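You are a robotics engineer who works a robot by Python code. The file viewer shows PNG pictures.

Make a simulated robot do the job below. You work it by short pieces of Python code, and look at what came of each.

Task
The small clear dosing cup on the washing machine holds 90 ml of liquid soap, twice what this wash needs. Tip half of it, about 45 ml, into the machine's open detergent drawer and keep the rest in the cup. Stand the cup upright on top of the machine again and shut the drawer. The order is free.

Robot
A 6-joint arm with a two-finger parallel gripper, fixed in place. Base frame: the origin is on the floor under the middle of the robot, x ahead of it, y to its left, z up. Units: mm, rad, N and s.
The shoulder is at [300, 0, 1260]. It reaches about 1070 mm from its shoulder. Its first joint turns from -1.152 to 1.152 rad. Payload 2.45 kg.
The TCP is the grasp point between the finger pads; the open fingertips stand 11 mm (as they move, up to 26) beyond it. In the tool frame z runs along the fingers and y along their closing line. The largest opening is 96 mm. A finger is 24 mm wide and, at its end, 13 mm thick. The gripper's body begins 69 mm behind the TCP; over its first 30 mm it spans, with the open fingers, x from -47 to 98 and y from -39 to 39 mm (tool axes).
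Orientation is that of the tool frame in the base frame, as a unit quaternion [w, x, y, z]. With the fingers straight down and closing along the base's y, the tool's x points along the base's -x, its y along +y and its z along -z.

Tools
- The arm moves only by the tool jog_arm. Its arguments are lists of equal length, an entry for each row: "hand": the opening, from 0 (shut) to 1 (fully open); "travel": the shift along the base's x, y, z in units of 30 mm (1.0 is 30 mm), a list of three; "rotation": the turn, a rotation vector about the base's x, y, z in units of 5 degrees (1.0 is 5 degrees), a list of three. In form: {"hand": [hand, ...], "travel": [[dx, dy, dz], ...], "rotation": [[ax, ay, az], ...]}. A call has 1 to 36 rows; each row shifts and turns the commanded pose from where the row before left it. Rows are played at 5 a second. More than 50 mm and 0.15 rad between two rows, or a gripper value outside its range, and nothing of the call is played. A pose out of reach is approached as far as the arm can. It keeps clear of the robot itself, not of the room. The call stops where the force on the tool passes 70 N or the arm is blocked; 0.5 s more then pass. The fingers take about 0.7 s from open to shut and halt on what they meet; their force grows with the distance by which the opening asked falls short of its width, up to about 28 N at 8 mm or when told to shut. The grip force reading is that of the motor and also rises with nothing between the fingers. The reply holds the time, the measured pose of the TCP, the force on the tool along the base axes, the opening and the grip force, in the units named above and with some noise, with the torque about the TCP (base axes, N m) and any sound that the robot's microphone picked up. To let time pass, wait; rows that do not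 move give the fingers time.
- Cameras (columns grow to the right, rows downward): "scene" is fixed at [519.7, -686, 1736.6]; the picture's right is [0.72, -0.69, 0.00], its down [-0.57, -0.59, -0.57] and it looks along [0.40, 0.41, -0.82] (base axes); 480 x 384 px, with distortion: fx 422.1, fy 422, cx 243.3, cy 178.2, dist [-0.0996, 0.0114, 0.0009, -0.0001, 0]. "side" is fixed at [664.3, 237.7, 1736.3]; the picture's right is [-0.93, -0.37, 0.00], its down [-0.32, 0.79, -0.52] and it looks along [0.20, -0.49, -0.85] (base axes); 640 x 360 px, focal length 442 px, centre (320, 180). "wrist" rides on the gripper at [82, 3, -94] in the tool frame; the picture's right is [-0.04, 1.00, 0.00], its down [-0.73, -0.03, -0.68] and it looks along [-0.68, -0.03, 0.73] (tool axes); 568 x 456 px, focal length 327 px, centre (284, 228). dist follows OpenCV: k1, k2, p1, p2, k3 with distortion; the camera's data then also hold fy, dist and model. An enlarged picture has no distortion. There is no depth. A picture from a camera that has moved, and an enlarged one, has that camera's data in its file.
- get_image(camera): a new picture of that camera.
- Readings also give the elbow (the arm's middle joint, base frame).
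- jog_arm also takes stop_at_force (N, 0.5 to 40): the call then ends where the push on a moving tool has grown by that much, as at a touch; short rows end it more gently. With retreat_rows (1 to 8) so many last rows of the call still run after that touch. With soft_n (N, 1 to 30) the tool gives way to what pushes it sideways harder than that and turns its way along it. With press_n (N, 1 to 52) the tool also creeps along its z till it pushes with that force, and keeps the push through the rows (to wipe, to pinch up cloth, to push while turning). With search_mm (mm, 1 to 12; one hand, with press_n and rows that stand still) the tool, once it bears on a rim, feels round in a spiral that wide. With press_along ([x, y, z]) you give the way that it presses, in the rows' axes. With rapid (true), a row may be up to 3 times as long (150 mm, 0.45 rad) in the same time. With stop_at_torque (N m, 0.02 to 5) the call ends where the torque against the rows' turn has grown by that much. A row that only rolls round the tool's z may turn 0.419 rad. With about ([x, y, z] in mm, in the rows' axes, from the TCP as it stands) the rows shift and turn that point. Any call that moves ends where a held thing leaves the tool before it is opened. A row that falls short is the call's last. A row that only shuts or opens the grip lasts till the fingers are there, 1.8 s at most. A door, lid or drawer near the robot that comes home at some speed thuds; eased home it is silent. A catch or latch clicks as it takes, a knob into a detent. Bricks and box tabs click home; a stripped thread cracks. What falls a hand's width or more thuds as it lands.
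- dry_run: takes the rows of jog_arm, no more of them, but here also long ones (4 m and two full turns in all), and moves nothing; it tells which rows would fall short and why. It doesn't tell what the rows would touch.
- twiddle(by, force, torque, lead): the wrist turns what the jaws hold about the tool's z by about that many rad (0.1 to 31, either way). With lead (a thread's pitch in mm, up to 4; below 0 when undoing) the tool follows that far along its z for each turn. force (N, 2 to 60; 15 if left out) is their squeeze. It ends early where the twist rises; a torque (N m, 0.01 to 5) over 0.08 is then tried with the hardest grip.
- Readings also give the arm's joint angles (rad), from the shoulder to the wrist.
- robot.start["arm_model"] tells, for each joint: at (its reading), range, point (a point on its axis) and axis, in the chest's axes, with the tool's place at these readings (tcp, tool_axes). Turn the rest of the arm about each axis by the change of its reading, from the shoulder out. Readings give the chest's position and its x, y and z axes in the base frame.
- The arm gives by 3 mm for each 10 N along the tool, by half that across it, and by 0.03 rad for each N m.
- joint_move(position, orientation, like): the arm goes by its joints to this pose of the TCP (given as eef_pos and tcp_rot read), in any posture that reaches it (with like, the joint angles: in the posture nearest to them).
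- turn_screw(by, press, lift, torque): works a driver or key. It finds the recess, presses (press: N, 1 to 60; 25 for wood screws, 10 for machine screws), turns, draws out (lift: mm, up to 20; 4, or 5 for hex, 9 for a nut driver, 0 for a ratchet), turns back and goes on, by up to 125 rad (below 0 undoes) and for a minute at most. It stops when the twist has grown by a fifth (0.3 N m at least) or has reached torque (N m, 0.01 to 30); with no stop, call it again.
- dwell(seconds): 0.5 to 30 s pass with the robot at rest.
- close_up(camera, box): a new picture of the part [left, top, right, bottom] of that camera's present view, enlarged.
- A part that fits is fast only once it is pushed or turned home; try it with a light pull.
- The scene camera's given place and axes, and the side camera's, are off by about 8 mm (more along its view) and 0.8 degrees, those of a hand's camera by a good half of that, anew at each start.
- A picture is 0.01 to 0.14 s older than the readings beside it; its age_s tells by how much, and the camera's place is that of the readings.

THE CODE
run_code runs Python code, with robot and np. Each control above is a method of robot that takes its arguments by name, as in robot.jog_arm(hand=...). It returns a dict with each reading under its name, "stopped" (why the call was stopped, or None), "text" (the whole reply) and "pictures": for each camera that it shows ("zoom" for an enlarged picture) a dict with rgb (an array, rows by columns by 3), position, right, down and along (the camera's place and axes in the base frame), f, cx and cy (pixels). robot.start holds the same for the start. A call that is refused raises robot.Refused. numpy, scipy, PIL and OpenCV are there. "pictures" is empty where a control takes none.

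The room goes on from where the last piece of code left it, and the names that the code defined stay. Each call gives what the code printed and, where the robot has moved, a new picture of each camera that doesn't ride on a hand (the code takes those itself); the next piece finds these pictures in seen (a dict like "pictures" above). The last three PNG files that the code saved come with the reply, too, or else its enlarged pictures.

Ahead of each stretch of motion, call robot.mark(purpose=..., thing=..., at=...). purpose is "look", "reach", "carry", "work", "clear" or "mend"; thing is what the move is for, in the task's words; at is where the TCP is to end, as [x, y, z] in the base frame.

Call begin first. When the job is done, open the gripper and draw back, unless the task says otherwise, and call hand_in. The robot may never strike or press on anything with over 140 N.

Request:
begin()

```text
The code runs in /workdir/runs/start0.
time_s: 0.0
eef_pos: [1016.5, -101.9, 886.4]
tcp_rot: [-0.001, 0.0, 1.0, -0.001]
wrist_force: [0.1, -0.1, 0.0]
moment: [0.03, -0.01, 0.0]
width: 96.1
grip_force: 0.1
joint angles: [0.141, 0.799, 0.0, 1.208, 0.0, -2.005, -0.141]
elbow: [642.5, -51.1, 982.0]
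chest position: [301.4, -0.2, 1260.6]
chest axes: [[1.0, 0.0, -0.001], [0.0, 1.0, 0.0], [0.001, 0.0, 1.0]]
at 0 s; pictures: scene, side
```

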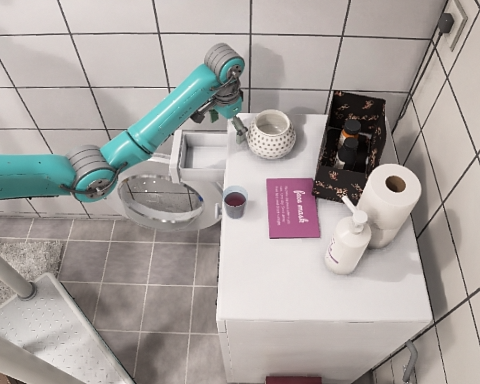

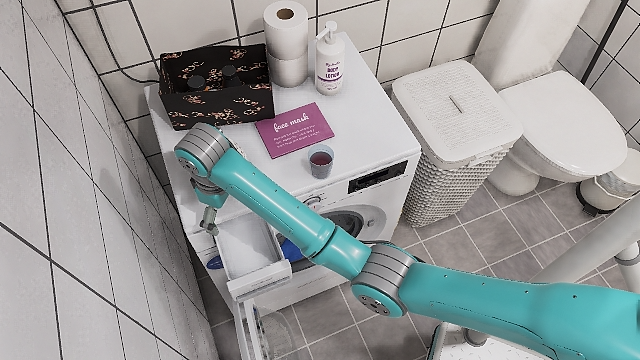

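```python
import json
print({k:(v if k!='pictures' else list(v.keys())) for k,v in robot.start.items()})
from PIL import Image
def save(p,name):
    Image.fromarray(np.asarray(p['rgb']).astype(np.uint8)).save(name)
r=robot.close_up(camera='scene',box=[200,165,280,229]); z1=r['pictures']['zoom']; save(z1,'a.png')
print({k:v for k,v in z1.items() if k!='rgb'}, z1['rgb'].shape)
r=robot.close_up(camera='side',box=[275,130,375,190]); z2=r['pictures']['zoom']; save(z2,'b.png')
print({k:v for k,v in z2.items() if k!='rgb'}, z2['rgb'].shape)
r=robot.get_image(camera='wrist'); w0=r['pictures']['wrist']; save(w0,'c.png')
print({k:v for k,v in w0.items() if k!='rgb'})
```

```text
{'stopped': None, 'text': 'time_s: 0.0\neef_pos: [1016.5, -101.9, 886.4]\ntcp_rot: [-0.001, 0.0, 1.0, -0.001]\nwrist_force: [0.1, -0.1, 0.0]\nmoment: [0.03, -0.01, 0.0]\nwidth: 96.1\ngrip_force: 0.1\njoint angles: [0.141, 0.799, 0.0, 1.208, 0.0, -2.005, -0.141]\nelbow: [642.5, -51.1, 982.0]\nchest position: [301.4, -0.2, 1260.6]\nchest axes: [[1.0, 0.0, -0.001], [0.0, 1.0, 0.0], [0.001, 0.0, 1.0]]', 'time_s': 0.0, 'eef_pos': [1016.5, -101.9, 886.4], 'tcp_rot': [-0.001, 0.0, 1.0, -0.001], 'wrist_force': [0.1, -0.1, 0.0], 'moment': [0.03, -0.01, 0.0], 'width': 96.1, 'grip_force': 0.1, 'joint angles': [0.141, 0.799, 0.0, 1.208, 0.0, -2.005, -0.141], 'elbow': [642.5, -51.1, 982.0], 'chest position': [301.4, -0.2, 1260.6], 'chest axes': [[1.0, 0.0, -0.001], [0.0, 1.0, 0.0], [0.001, 0.0, 1.0]], 'pictures': ['scene', 'wrist', 'side'], 'arm_model': {'at': [0.1419, 0.79849, 0.0, 1.20777, 0.0, -2.00626, -0.1419], 'range': [[-1.11701, 1.11701], [-1.46608, 2.16421], [0.0, 0.0], [0.03491, 2.56563], [-2.86234, 2.86234], [-2.00713, 2.00713], [-3.00197, 3.00197]], 'point': [[-1.4, 0.0, 99.4], [-1.3, 0.0, -0.6], [93.5, -13.5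, -93.7], [343.1, -49.1, -281.5], [473.6, -67.7, -265.3], [714.4, -102.2, -151.8], [714.5, -102.2, -221.8]], 'axis': [[0.001, 0.0, -1.0], [-0.1414, -0.99, -0.0001], [0.0, 0.0, 0.0], [-0.1414, -0.99, -0.0001], [0.8972, -0.1282, 0.4227], [-0.1414, -0.99, 0.0], [0.001, -0.0001, -1.0]], 'slides': [False, False, False, False, False, False, False], 'tcp': [714.7, -102.2, -373.4], 'tool_axes': [[-1.0, 0.0, -0.001], [0.0, 1.0, -0.0001], [0.001, -0.0001, -1.0]]}}
{'position': array([ 519.7, -686. , 1736.6]), 'right': array([ 0.7214, -0.6925,  0.    ]), 'down': array([-0.5689, -0.5926, -0.5703]), 'along': array([ 0.395 ,  0.4114, -0.8214]), 'f': 2525.1, 'cx': 259.7, 'cy': 79.3, 'age_s': 0.021} (384, 480, 3)
{'position': array([ 664.3,  237.7, 1736.3]), 'right': array([-0.9273, -0.3742,  0.    ]), 'down': array([-0.3189,  0.7904, -0.5231]), 'along': array([ 0.1957, -0.4851, -0.8523]), 'f': 2650.4, 'cx': 290.0, 'cy': 300.0, 'age_s': 0.034} (360, 640, 3)
{'position': array([935.4, -96.9, 979.6]), 'right': array([4.030e-02, 9.992e-01, 2.000e-04]), 'down': array([ 0.7337, -0.0298,  0.6789]), 'along': array([ 0.6784, -0.0272, -0.7343]), 'f': 326.7, 'cx': 284.0, 'cy': 228.0, 'age_s': 0.023}
at 0 s; pictures: a.png, b.png, c.png
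```

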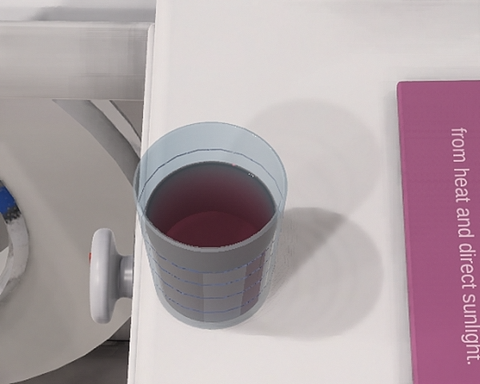

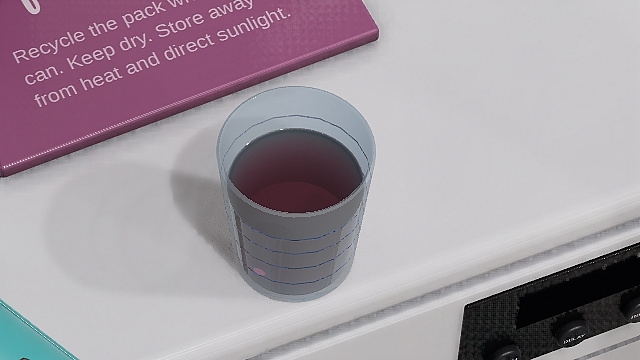

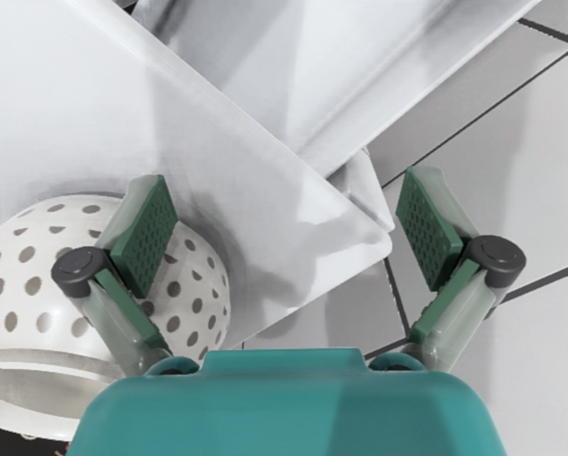

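```python
r=robot.close_up(camera='scene',box=[150,100,290,212]); z3=r['pictures']['zoom']; save(z3,'a.png')
print({k:v for k,v in z3.items() if k!='rgb'}, z3['rgb'].shape)
r=robot.close_up(camera='side',box=[160,190,380,314]); z4=r['pictures']['zoom']; save(z4,'b.png')
print({k:v for k,v in z4.items() if k!='rgb'}, z4['rgb'].shape)
S=robot.start['pictures']
for k in S: print(k,{a:b for a,b in S[k].items() if a!='rgb'})
Image.fromarray(S['side']['rgb']).resize((1280,720),Image.LANCZOS).save('c.png')
```

```text
{'position': array([ 519.7, -686. , 1736.6]), 'right': array([ 0.7214, -0.6925,  0.    ]), 'down': array([-0.5689, -0.5926, -0.5703]), 'along': array([ 0.395 ,  0.4114, -0.8214]), 'f': 1435.6, 'cx': 320.1, 'cy': 268.3, 'age_s': 0.021} (384, 480, 3)
{'position': array([ 664.3,  237.7, 1736.3]), 'right': array([-0.9273, -0.3742,  0.    ]), 'down': array([-0.3189,  0.7904, -0.5231]), 'along': array([ 0.1957, -0.4851, -0.8523]), 'f': 1282.4, 'cx': 465.2, 'cy': -29.0, 'age_s': 0.034} (360, 640, 3)
scene {'position': array([ 519.7, -686. , 1736.6]), 'right': array([ 0.7214, -0.6925,  0.    ]), 'down': array([-0.5689, -0.5926, -0.5703]), 'along': array([ 0.395 ,  0.4114, -0.8214]), 'f': 422.1, 'cx': 243.3, 'cy': 178.2, 'fy': 422.0, 'dist': array([-0.0996,  0.0114,  0.0009, -0.0001,  0.    ]), 'model': 'radial', 'age_s': 0.021}
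wrist {'position': array([935.4, -96.9, 979.6]), 'right': array([4.030e-02, 9.992e-01, 2.000e-04]), 'down': array([ 0.7337, -0.0298,  0.6789]), 'along': array([ 0.6784, -0.0272, -0.7343]), 'f': 326.7, 'cx': 284.0, 'cy': 228.0, 'age_s': 0.023}
side {'position': array([ 664.3,  237.7, 1736.3]), 'right': array([-0.9273, -0.3742,  0.    ]), 'down': array([-0.3189,  0.7904, -0.5231]), 'along': array([ 0.1957, -0.4851, -0.8523]), 'f': 441.7, 'cx': 320.0, 'cy': 180.0, 'age_s': 0.034}
at 0 s; pictures: a.png, b.png, c.png
```

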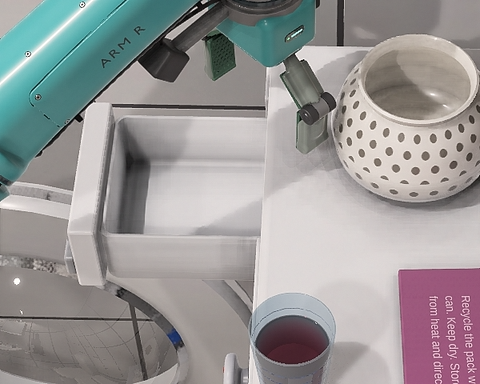

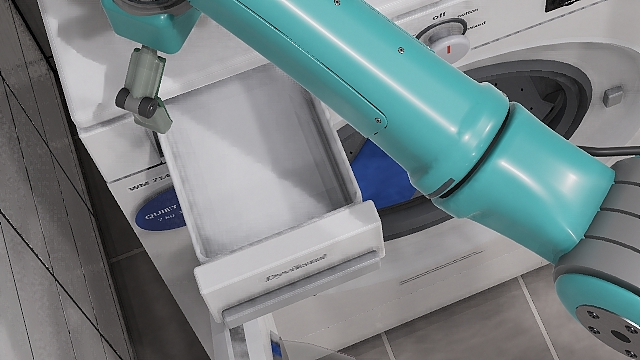

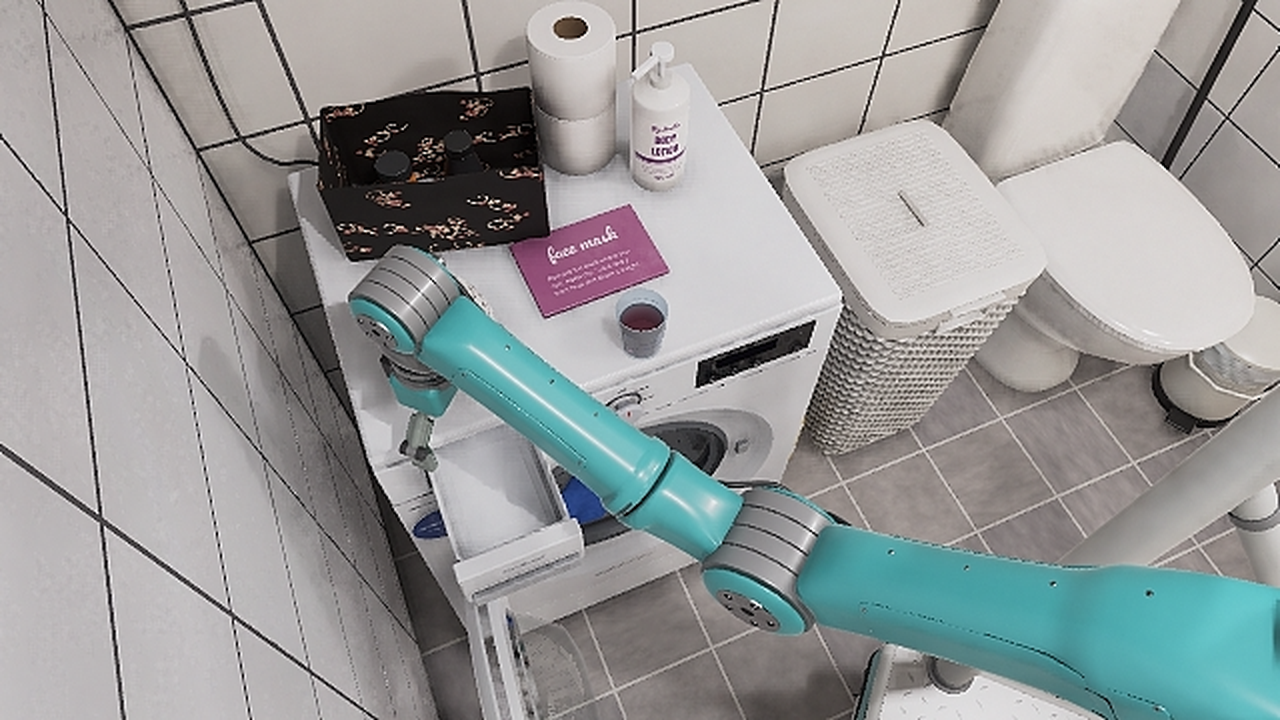

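```python
import cv2
from scipy.spatial.transform import Rotation as R
np.set_printoptions(precision=3,suppress=True)
def ray(p,u,v):
    if 'dist' in p:
        K=np.array([[p['f'],0,p['cx']],[0,p['fy'],p['cy']],[0,0,1.]])
        x,y=cv2.undistortPoints(np.array([[[u,v]]],float),K,np.array(p['dist']))[0,0]
    else:
        x=(u-p['cx'])/p['f']; y=(v-p['cy'])/p['f']
    d=np.array(p['along'])+x*np.array(p['right'])+y*np.array(p['down'])
    return np.array(p['position'],float), d/np.linalg.norm(d)
def proj(p,X):
    X=np.asarray(X,float)
    d=X-np.array(p['position']); z=d@np.array(p['along']); x=d@np.array(p['right'])/z; y=d@np.array(p['down'])/z
    if 'dist' in p:
        k1,k2,p1,p2,k3=p['dist']; r2=x*x+y*y; s=1+k1*r2+k2*r2**2+k3*r2**3
        x,y=x*s+2*p1*x*y+p2*(r2+2*x*x), y*s+p1*(r2+2*y*y)+2*p2*x*y
    return np.stack([p['cx']+p['f']*x,p['cy']+p.get('fy',p['f'])*y],-1)
def tri(*obs):
    A=np.zeros((3,3)); b=np.zeros(3); rs=[]
    for p,u,v in obs:
        o,d=ray(p,u,v); M=np.eye(3)-np.outer(d,d); A+=M; b+=M@o; rs.append((o,M))
    X=np.linalg.solve(A,b)
    return X,[round(float(np.linalg.norm(M@(X-o))),1) for o,M in rs]
def onz(p,u,v,z):
    o,d=ray(p,u,v); return o+d*(z-o[2])/d[2]
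sc,sd=S['scene'],S['side']
print('rim',tri((z1,210,186),(z2,296.5,149)))
print('card corner near right (side) / scene',tri((sc,270,238),(sd,334,136)))
print('card corner',tri((z1,398,82),(z2,2,168)))
print('top corner front right',tri((sc,217,319),(sd,421,150)))
print('top corner back right',tri((sc,433,320),(sd,345,32)))
print('top corner back left',tri((sc,385,116),(sd,144,87)))
print('drawer front R',tri((z3,99,281),(z4,375,201)),tri((z3,79,283),(z4,382,221)))
print('drawer front L',tri((z3,110,103),(z4,194,266)),tri((z3,88,103),(z4,203,292)))
print('front left corner', tri((w0,390,245),(z4,78,128)))
print('knob',tri((z1,93,259),(z4,449,48)))
def big(p,name,s=3,box=None):
    im=Image.fromarray(p['rgb'])
    if box: im=im.crop(box)
    im.resize((int(im.width*s),int(im.height*s)),Image.LANCZOS).save(name)
big(z1,'a.png',4,(110,100,310,350)); big(z2,'b.png',4,(195,70,395,320)); big(z3,'c.png',4,(50,80,300,310))
```

```text
rim (array([ 872.929, -294.682,  909.583]), [4.0, 4.0])
card corner near right (side) / scene (array([ 881.574, -404.885,  840.901]), [4.3, 4.3])
card corner (array([ 995.509, -281.735,  845.963]), [5.1, 5.1])
top corner front right (array([ 665.853, -457.25 ,  825.81 ]), [4.5, 4.5])
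top corner back right (array([ 994.868, -788.833,  833.384]), [2.8, 2.8])
top corner back left (array([1415.047, -363.167,  841.279]), [9.1, 9.1])
drawer front R (array([859.991, -84.29 , 767.525]), [12.7, 12.7]) (array([848.456, -72.285, 763.862]), [13.1, 13.1])
drawer front L (array([960.736,  25.875, 811.591]), [6.1, 6.1]) (array([946.919,  40.137, 809.737]), [5.1, 5.1])
front left corner (array([1095.06 ,  -33.747,  828.768]), [1.8, 1.8])
knob (array([ 863.025, -227.589,  784.239]), [4.1, 4.1])
at 0 s; pictures: a.png, b.png, c.png
```

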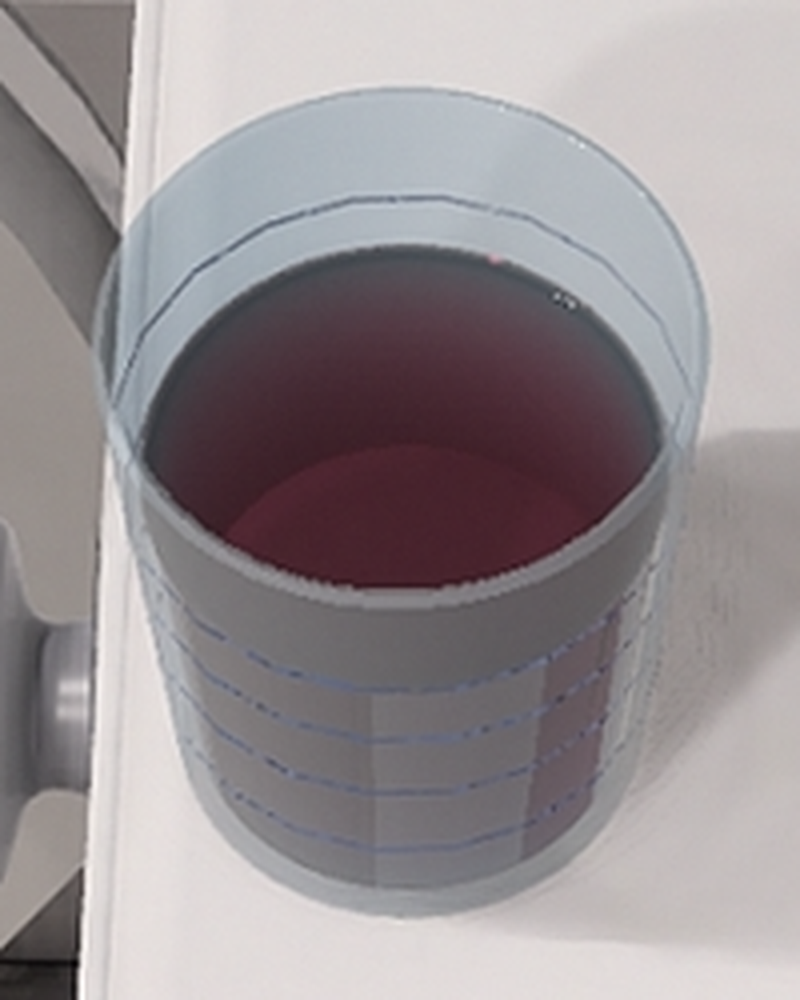

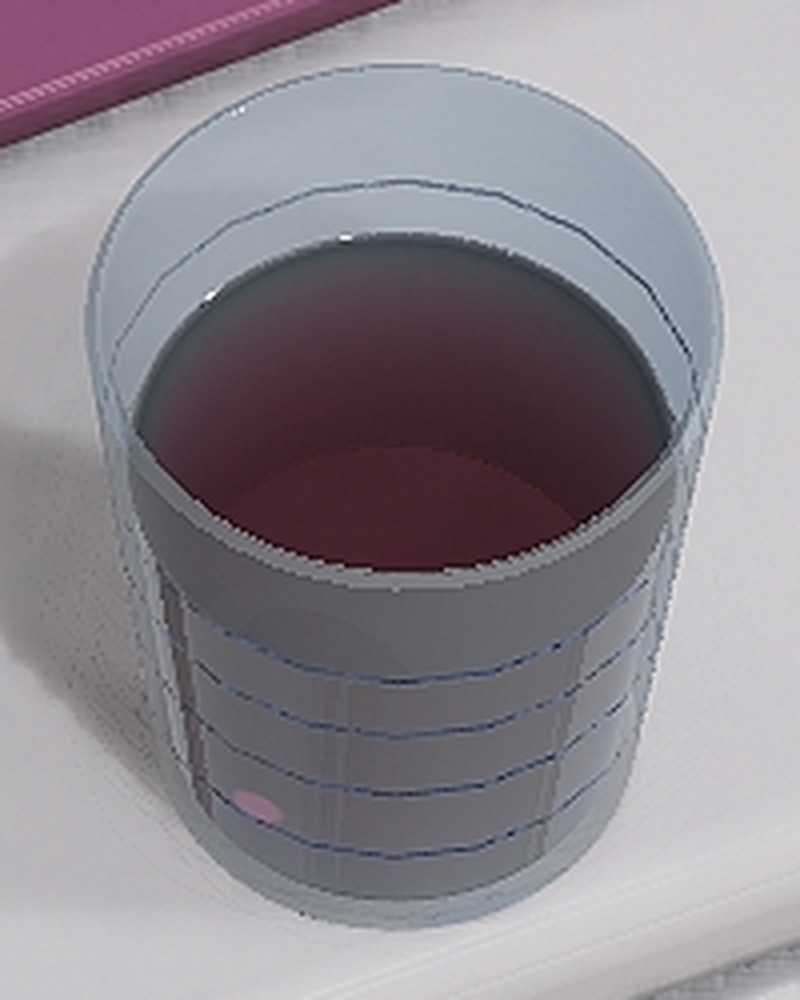

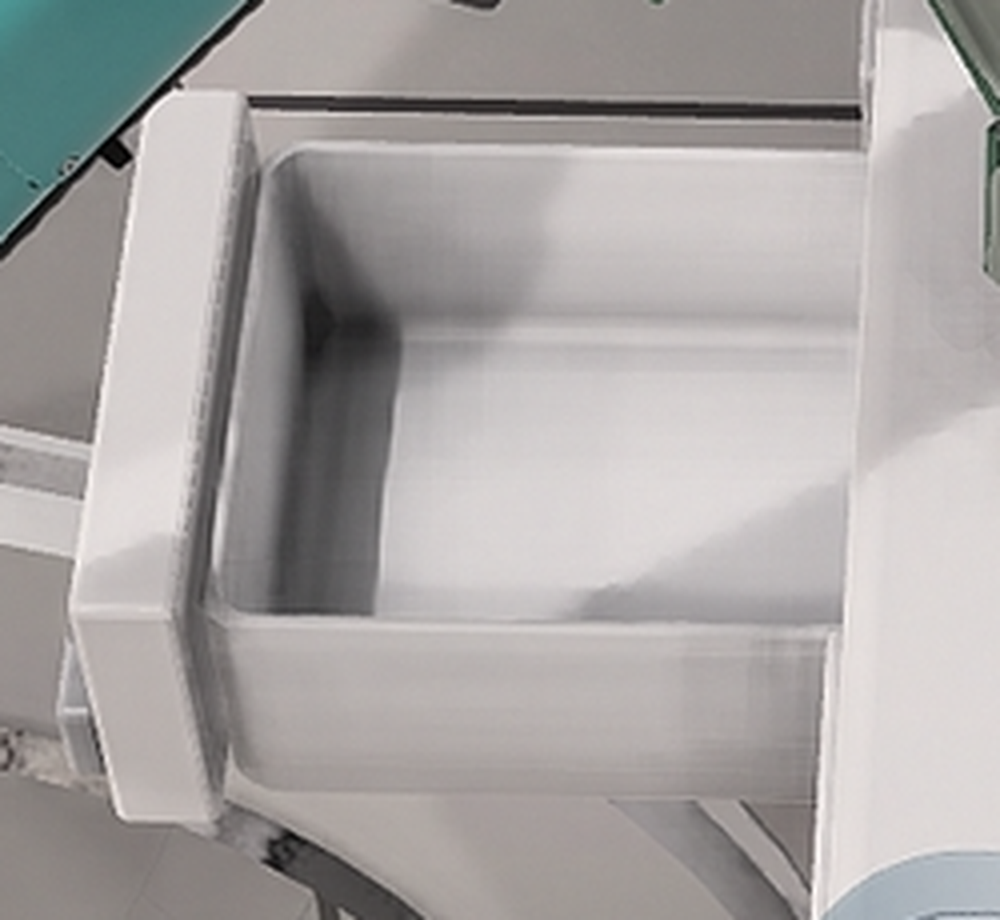

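```python
def zoom(cam,box):
    return robot.close_up(camera=cam,box=box)['pictures']['zoom']
z5=zoom('side',[176,195,282,255]); big(z5,'a.png',2)
z6=zoom('side',[205,245,311,305]); big(z6,'b.png',2)
z7=zoom('scene',[195,95,275,159]); big(z7,'c.png',2)
```

```text
at 0 s; pictures: a.png, b.png, c.png
```

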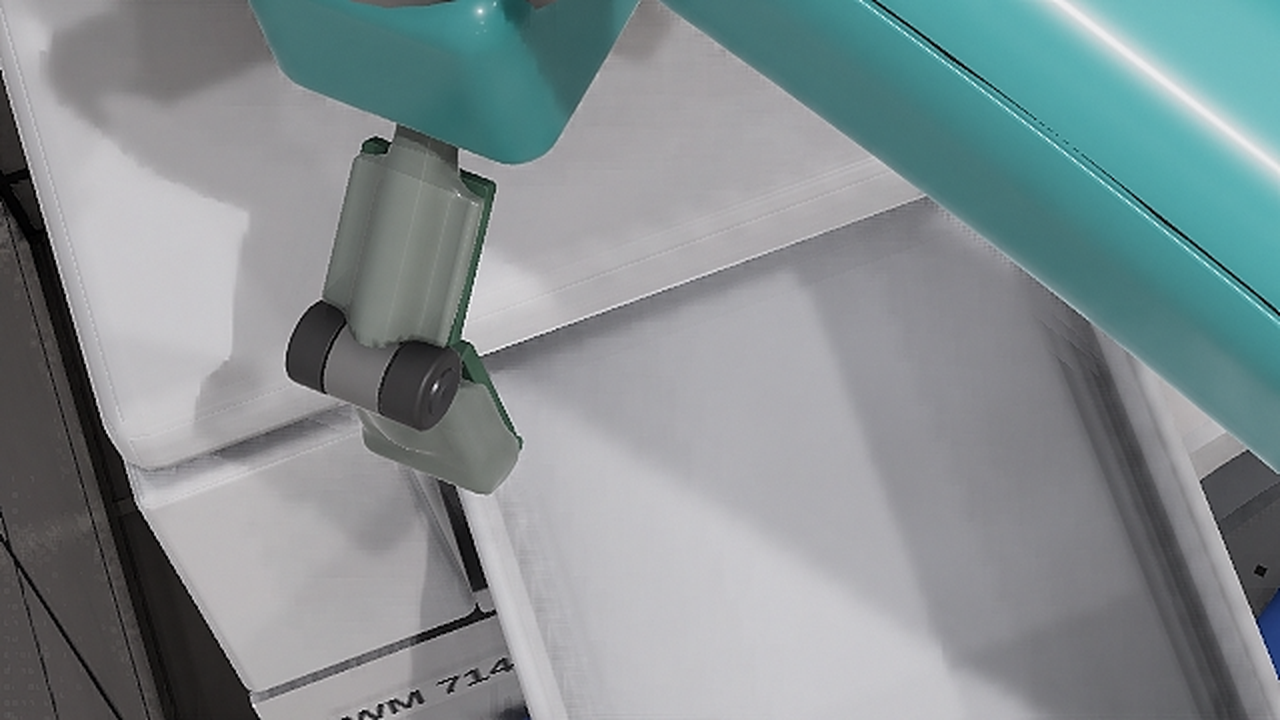

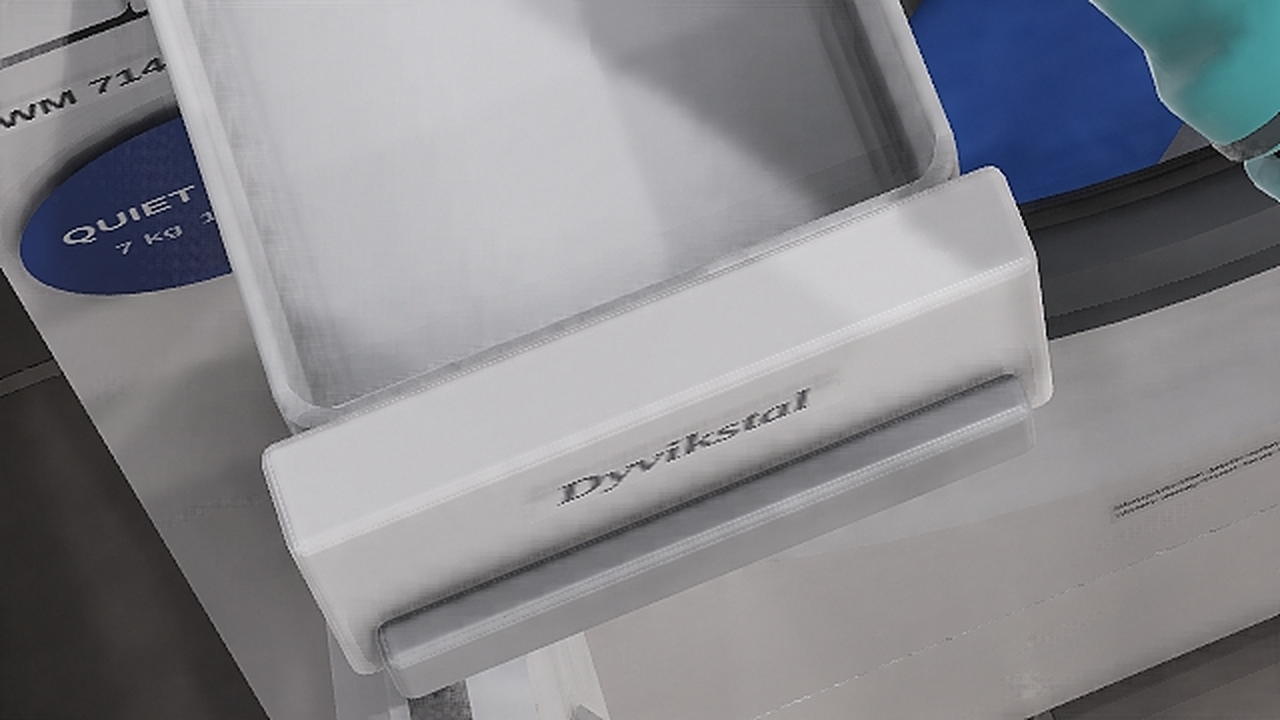

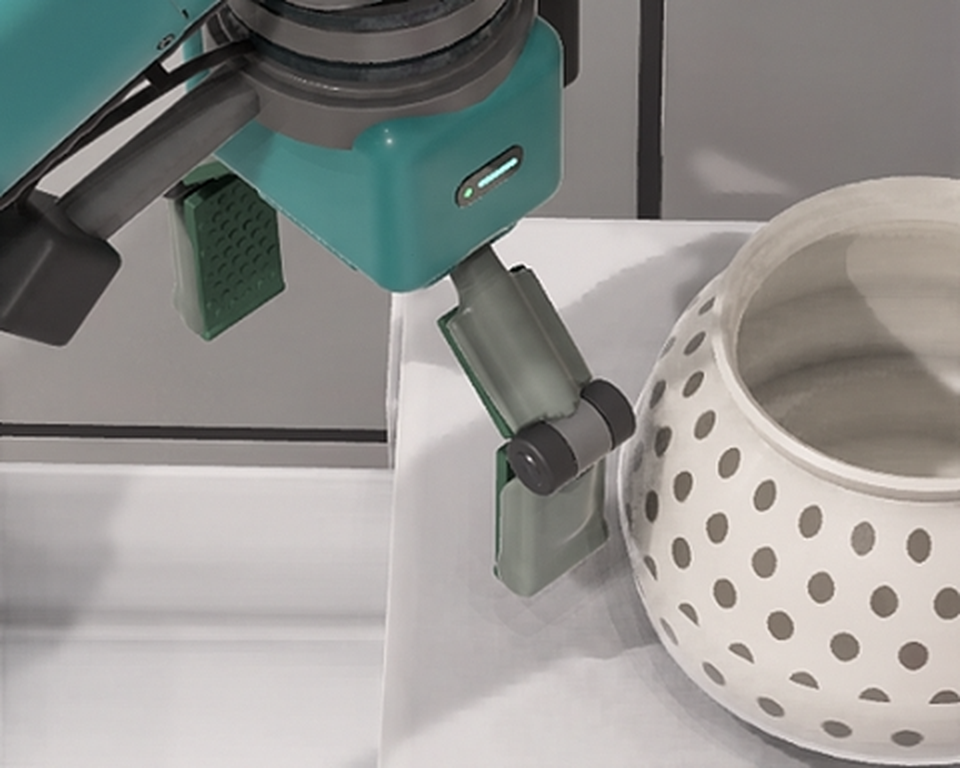

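```python
z8=zoom('scene',[100,125,240,237]); big(z8,'a.png',2)
z9=zoom('side',[190,250,386,360]); big(z9,'b.png',2)
big(w0,'c.png',2)
```

```text
at 0 s; pictures: a.png, b.png, c.png
```

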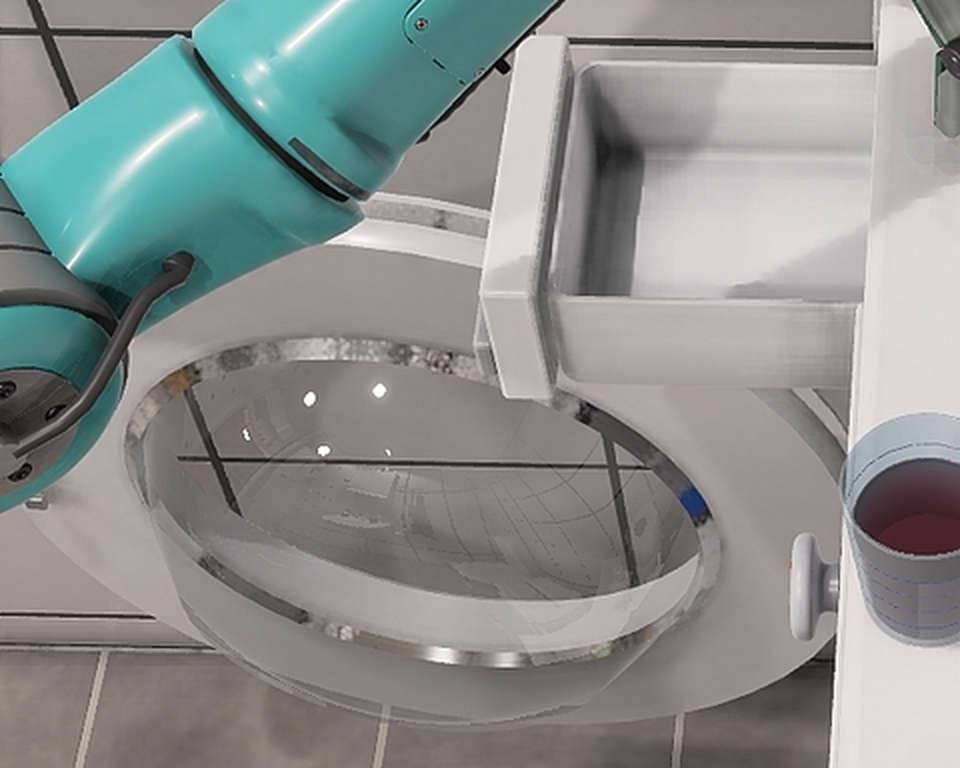

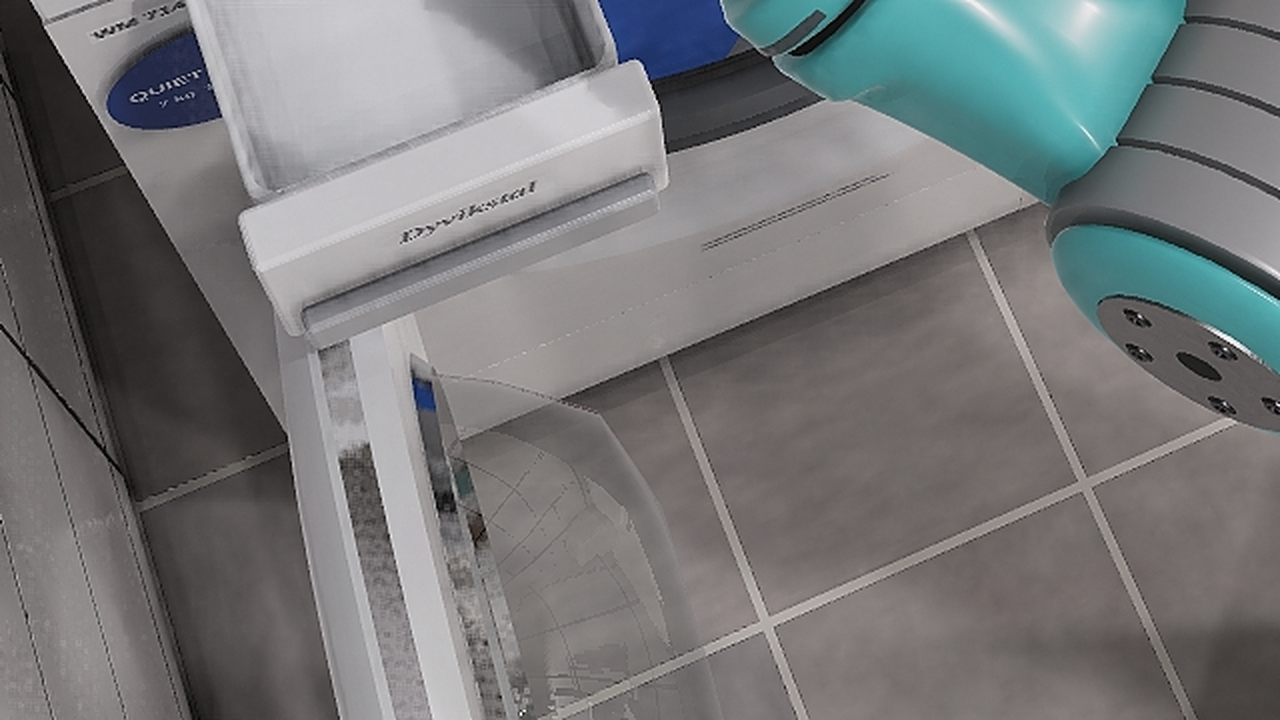

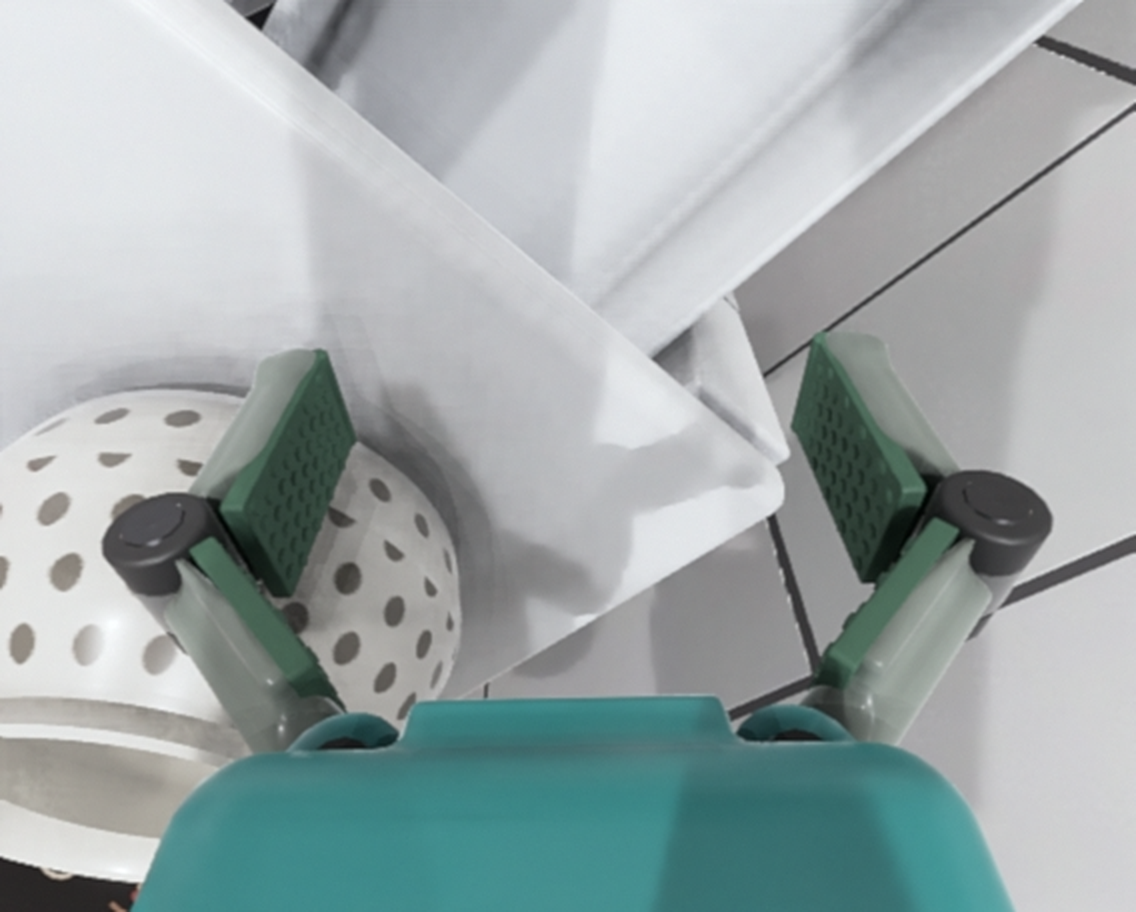

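```python
za=zoom('scene',[250,170,340,242]); zb=zoom('side',[245,95,360,160])
zc=zoom('scene',[190,290,270,354]); zd=zoom('side',[345,130,451,190])
def side_by(ps,name,s=2):
    ims=[Image.fromarray(p['rgb']).resize((p['rgb'].shape[1]*s,p['rgb'].shape[0]*s),Image.LANCZOS) for p in ps]
    W=sum(i.width for i in ims); H=max(i.height for i in ims); o=Image.new('RGB',(W,H)); x=0
    for i in ims: o.paste(i,(x,0)); x+=i.width
    o.save(name)
big(za,'a.png',2); big(zb,'b.png',2); side_by([zc,zd],'c.png',1)
```

```text
at 0 s; pictures: a.png, b.png, c.png
```

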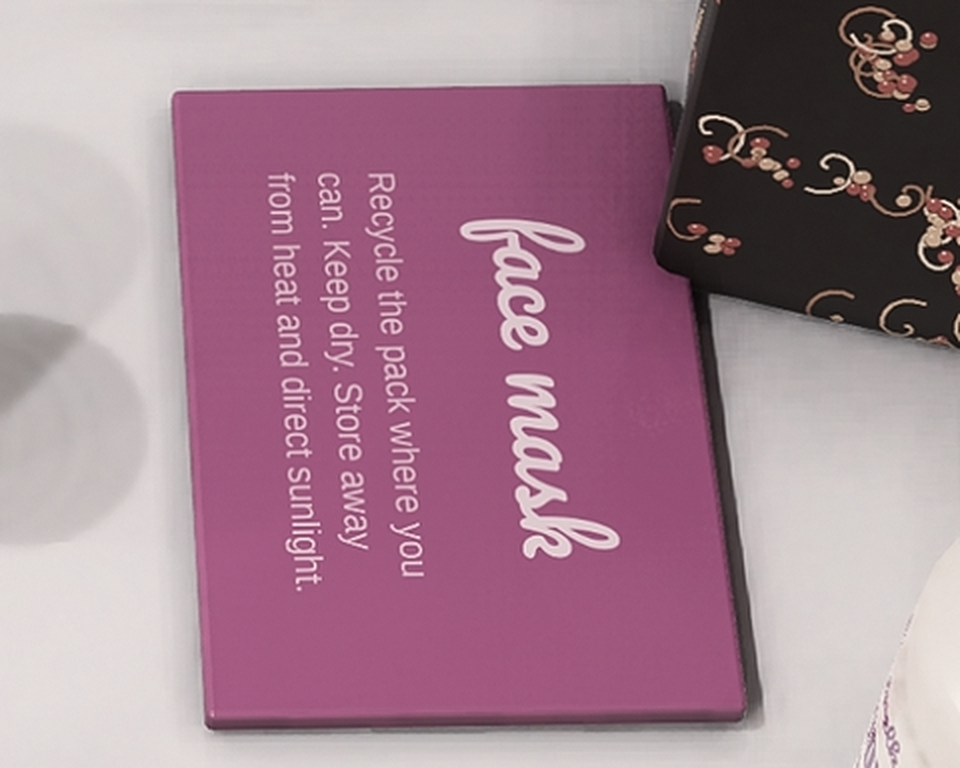

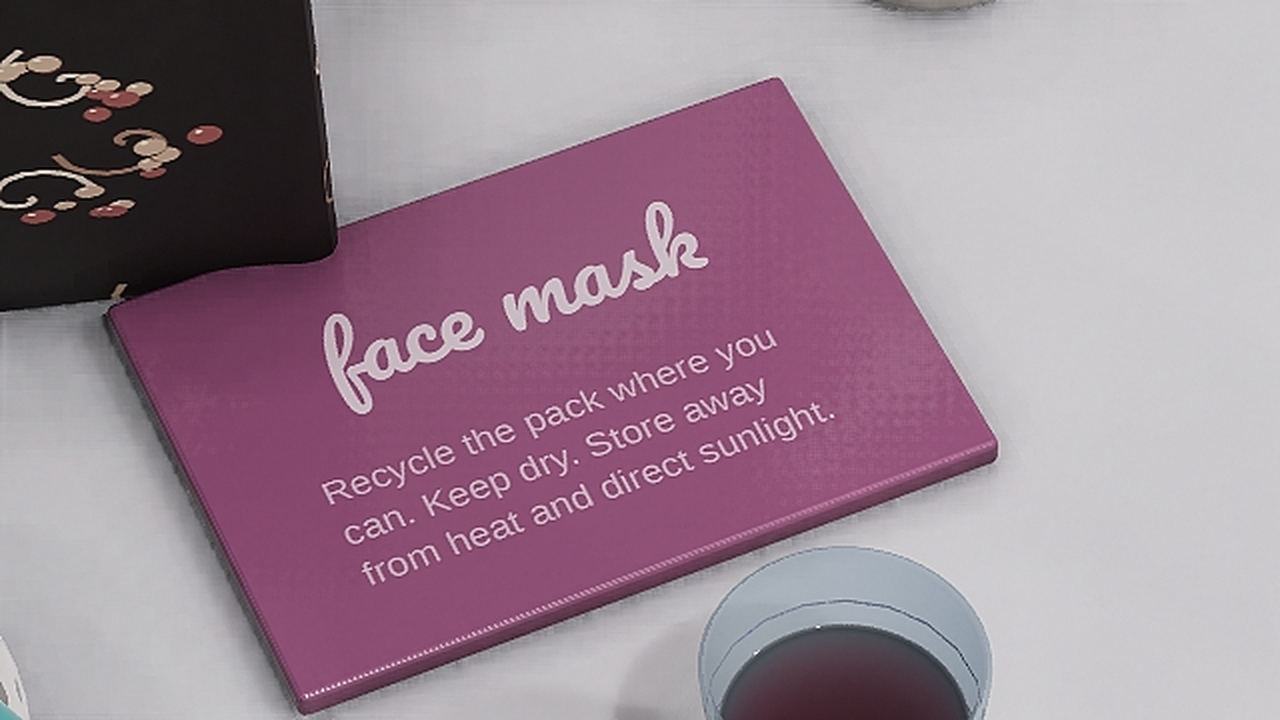

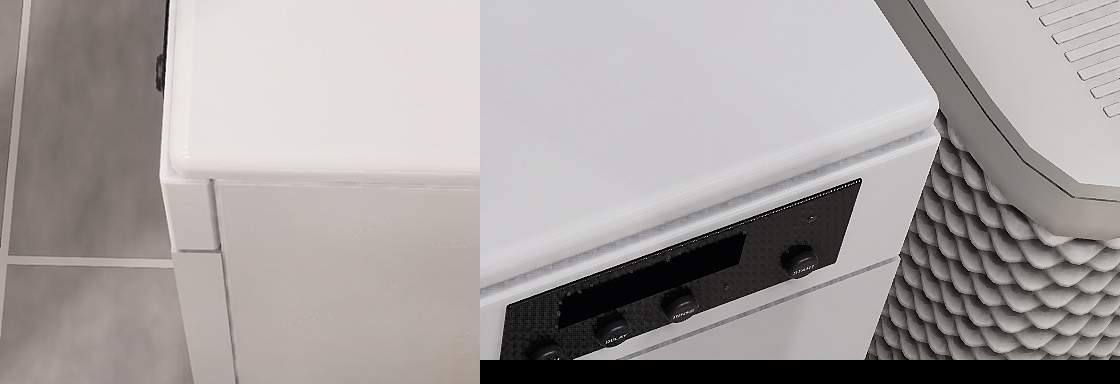

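```python
from scipy.optimize import least_squares
def q2R(q): return R.from_quat([q[1],q[2],q[3],q[0]]).as_matrix()
def R2q(M):
    q=R.from_matrix(M).as_quat(); return [q[3],q[0],q[1],q[2]]
P0=np.array(robot.start['eef_pos']); R0=q2R(robot.start['tcp_rot'])
def corr(p,c,Rt=None):
    q=dict(p); rv=np.array(c[3:6]); dp=np.array(c[:3])
    if Rt is not None: rv=Rt@rv; dp=Rt@dp
    M=R.from_rotvec(rv).as_matrix()
    q['position']=np.array(p['position'])+dp
    for k in('right','down','along'): q[k]=M@np.array(p[k])
    return q
def M2B(m,a,b,z):  # machine frame: a inward, b to the left; origin at control panel front-left corner
    n=np.array([np.cos(m[2]),np.sin(m[2]),0]); t=np.array([-n[1],n[0],0])
    return np.array([m[0],m[1],0])+a*n+b*t+np.array([0,0,z])
names=dict(zcard=845,Ax=995,Ay=-282,Bx=881,By=-405,Cx=960,Cy=-480,Dx=1075,Dy=-360,Ex=915,Ey=-405,
  mx=1092,my=-28,myaw=-0.79,W=598,zp1=825,zp0=750,da0=-170,da1=-150,db0=-50,db1=-210,dz1=815,dz0=750,ha=-182,hb=-205,hz=775,fx=11,fz=11)
keys=list(names)
def obs(v):
    m=(v['mx'],v['my'],v['myaw']); O=[]
    def card(k): return np.array([v[k+'x'],v[k+'y'],v['zcard']])
    for k,a,b in [('A',(173,93),(303,697)),('B',(207,715),(995,440)),('C',(744,708),(778,77)),('D',(663,86),(108,310)),('E',(301,589),(831,414))]:
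        O+= [('scene',za,card(k),np.array(a)/2,1.2),('side',zb,card(k),np.array(b)/2,1.2)]
    O+=[('scene',zc,M2B(m,0,-v['W'],v['zp1']),(161,180),2),('side',zd,M2B(m,0,-v['W'],v['zp1']),(461,137),2),
        ('scene',zc,M2B(m,0,-v['W'],v['zp0']),(173,251),2),('side',zd,M2B(m,0,-v['W'],v['zp0']),(419,256),2),
        ('side',z5,M2B(m,0,0,v['zp1']),(70,254),2.5),('wrist',w0,M2B(m,0,0,v['zp1']),(395,229),2),('side',z5,M2B(m,0,0,v['zp0']),(126,347),2)]
    for (a,b,z),s1,s2 in [(('da1','db0','dz1'),(110.75,103),(264,450)),(('da0','db0','dz1'),(88.5,103.5),(301,557)),(('da1','db1','dz1'),(93,233),(1000,166)),(('da0','db1','dz1'),(68.5,233),(1036,255)),(('da0','db1','dz0'),(78.5,285.5),(1054,400)),(('ha','hb','hz'),(64.5,257),(1031,405))]:
        X=M2B(m,v[a],v[b],v[z]); O+=[('scene',z3,X,s1,1.2),('side',z6,X,np.array(s2)/2,2)]
    T=lambda x,y,z: P0+R0@np.array([x,y,z]); fx,fz=v['fx'],v['fz']
    O+=[('wrist',w0,T(fx,48,fz),(410,167),1.5),('wrist',w0,T(-fx,48,fz),(396,212.5),1.5),('wrist',w0,T(fx,-48,fz),(162.5,175),1.5),('wrist',w0,T(-fx,-48,fz),(178.5,220),1.5),
        ('scene',z7,T(fx,48,fz),(104,170),2),('scene',z7,T(-fx,48,fz),(143,144.5),2),('side',z5,T(fx,48,fz),(262,223),2),('scene',z7,T(fx,-48,fz),(247,286),3)]
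    return O
def res(x):
    c={'scene':x[0:6],'side':x[6:12],'wrist':x[12:18]}; v=dict(zip(keys,x[18:])); r=[]
    for cam,p,X,uv,s in obs(v):
        q=corr(p,c[cam],R0 if cam=='wrist' else None); r+=list((proj(q,X)-np.array(uv))/s)
    r+=list(x[0:3]/6)+list(x[3:6]/0.009)+list(x[6:9]/6)+list(x[9:12]/0.009)+list(x[12:15]/3)+list(x[15:18]/0.005)+[(v['fx']-11)/1,(v['fz']-11)/1]
    return np.array(r)
x0=np.r_[np.zeros(18),[names[k] for k in keys]]
sol=least_squares(res,x0,x_scale='jac'); x=sol.x
cov=np.linalg.inv(sol.jac.T@sol.jac); sdv=np.sqrt(np.diag(cov))
C={'scene':x[0:6],'side':x[6:12],'wrist':x[12:18]}; V=dict(zip(keys,x[18:]))
print(C); print({k:(round(V[k],3),round(s,2)) for k,s in zip(keys,sdv[18:])}); print(np.round(sol.fun,1))
m=(V['mx'],V['my'],V['myaw'])
print(tri((corr(z1,C['scene']),210.5,186.5),(corr(z2,C['side']),296.3,151.5)))
```

```text
{'scene': array([-2.776,  0.029,  1.432,  0.004, -0.006,  0.002]), 'side': array([-0.289, -1.944, -3.465, -0.003,  0.007,  0.001]), 'wrist': array([ 0.628, -2.357, -3.68 ,  0.001, -0.001,  0.   ])}
{'zcard': (np.float64(856.48), np.float64(1.63)), 'Ax': (np.float64(989.259), np.float64(1.33)), 'Ay': (np.float64(-279.688), np.float64(1.08)), 'Bx': (np.float64(875.457), np.float64(1.86)), 'By': (np.float64(-401.873), np.float64(1.64)), 'Cx': (np.float64(961.676), np.float64(2.21)), 'Cy': (np.float64(-482.409), np.float64(1.81)), 'Dx': (np.float64(1076.199), np.float64(1.74)), 'Dy': (np.float64(-359.813), np.float64(1.38)), 'Ex': (np.float64(912.686), np.float64(1.81)), 'Ey': (np.float64(-394.635), np.float64(1.55)), 'mx': (np.float64(1083.953), np.float64(1.35)), 'my': (np.float64(-32.495), np.float64(0.85)), 'myaw': (np.float64(-0.788), np.float64(0.01)), 'W': (np.float64(596.832), np.float64(2.47)), 'zp1': (np.float64(826.344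), np.float64(1.95)), 'zp0': (np.float64(734.171), np.float64(2.36)), 'da0': (np.float64(-152.442), np.float64(1.05)), 'da1': (np.float64(-132.653), np.float64(1.05)), 'db0': (np.float64(-51.2), np.float64(1.01)), 'db1': (np.float64(-188.805), np.float64(1.22)), 'dz1': (np.float64(823.01), np.float64(1.66)), 'dz0': (np.float64(749.431), np.float64(2.2)), 'ha': (np.float64(-162.136), np.float64(1.17)), 'hb': (np.float64(-181.603), np.float64(1.31)), 'hz': (np.float64(779.759), np.float64(2.18)), 'fx': (np.float64(11.717), np.float64(0.31)), 'fz': (np.float64(11.352), np.float64(0.95))}
[ 0.3 -0.2  0.3  0.3  0.3 -0.4  0.5  0.1 -0.1  0.3 -0.3  0.  -0.1 -0.2
  0.1 -0.2 -0.1  0.3 -0.3 -0.  -0.   0.6 -0.2 -0.1 -0.2 -0.6 -0.1 -0.3
 -0.2 -0.3 -0.1  0.   0.3  0.6  0.4  0.2  0.5  0.2 -0.4 -0.6 -0.6 -1.1
 -0.4  0.4 -0.5 -0.2 -0.8 -0.   0.3  1.6  1.3 -0.   0.4 -0.4 -0.1  0.1
 -0.1 -0.  -0.5 -0.3  0.9  0.3 -0.1  0.2 -0.3 -0.1  0.2  0.2 -0.4  0.1
 -0.2 -0.2 -0.2 -0.1 -0.5  0.   0.2  0.5 -0.7  0.2 -0.  -0.3 -0.6 -0.3
  0.7  0.1  0.2 -0.8 -1.2  0.2 -0.2  0.   0.7  0.4]
(array([ 868.659, -292.257,  917.47 ]), [0.4, 0.4])
at 0 s; pictures: none, as the robot has not moved
```

```python
c1=corr(z1,C['scene']); c2=corr(z2,C['side'])
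def circ(cx,cy,z,r,n=720):
    a=np.linspace(0,2*np.pi,n,endpoint=False); return np.stack([cx+r*np.cos(a),cy+r*np.sin(a),np.full(n,z)],1)
f1=lambda u,v:(110+u/4,100+v/4); f2=lambda u,v:(195+u/4,70+v/4)
def ext(p,X):
    uv=proj(p,X); return uv[:,0].min(),uv[:,0].max(),uv[:,1].min(),uv[:,1].max()
def dist_to(p,X,pt):
    uv=proj(p,X); ctr=uv.mean(0); d=np.linalg.norm(uv-np.array(pt),axis=1); i=d.argmin()
    nrm=uv[i]-ctr; tg=uv[(i+1)%len(uv)]-uv[i-1]; nn=np.array([tg[1],-tg[0]]); nn/=np.linalg.norm(nn)
    if nn@nrm<0: nn=-nn
    return (np.array(pt)-uv[i])@nn
rim1=[(92,350),(711,345),(405,86),(400,607),(200,160),(600,152)]; rim2=[(85,322),(724,318),(400,63),(400,589),(200,128),(600,122)]
bas1=[(410,917),(250,862),(560,868),(200,800),(625,790)]; bas2=[(400,928),(250,880),(550,880),(180,790),(625,780)]
liq1=[(405,243),(143,455),(668,445),(250,292),(550,282)]; liq2=[(400,232),(134,425),(674,435),(250,272),(550,275)]
def rs(x):
    cx,cy,zt,rt,zb_,rb,zl,rl=x; r=[]
    for p,f,A,B,L in((c1,f1,rim1,bas1,liq1),(c2,f2,rim2,bas2,liq2)):
        r+=[dist_to(p,circ(cx,cy,zt,rt),f(*q)) for q in A]+[dist_to(p,circ(cx,cy,zb_,rb),f(*q)) for q in B]+[dist_to(p,circ(cx,cy,zl,rl),f(*q)) for q in L]
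    return r
s=least_squares(rs,[868.7,-292.3,917.5,30,850,24,900,27],diff_step=1e-5); print(s.x,np.round(s.fun,1))
cx,cy,zt,rt,zb_,rb,zl,rl=s.x
rad=lambda z: rb+(rt-rb)*(z-zb_)/(zt-zb_)
from scipy.optimize import brentq
for p,f,pts in((c1,f1,[(405,198),(400,690),(400,741),(400,792),(400,849),(400,888)]),(c2,f2,[(400,181),(400,681),(400,735),(400,794),(400,856),(400,899)])):
    out=[]
    for i,q in enumerate(pts):
        k=2 if i==0 else 3
        out.append(brentq(lambda z: ext(p,circ(cx,cy,z,rad(z)))[k]-f(*q)[1],830,930))
    print(np.round(out,1))
# inner floor far edge
for p,f,q in((c1,f1,(405,445)),(c2,f2,(400,445))):
    print(brentq(lambda z: ext(p,circ(cx,cy,z,rad(z)-1.5))[2]-f(*q)[1],830,930))
```

```text
[ 868.625 -292.323  917.797   29.743  847.453   23.191  895.599   25.911] [-0.2  0.7  1.4 -0.9 -1.  -0.  -0.2 -0.1  0.1  0.1  0.7  1.3 -0.7  0.7
 -0.2  0.7 -0.   0.7  0.1  0.4 -1.1 -0.3  0.4 -0.4  0.3 -1.3  0.5 -0.
 -0.6  0.6 -0.6 -1.2]
[901.2 900.5 889.  877.4 864.  854.7]
[900.9 899.2 888.2 876.  862.8 853.5]
863.2134280921548
863.0505246037358
at 0 s; pictures: none, as the robot has not moved
```

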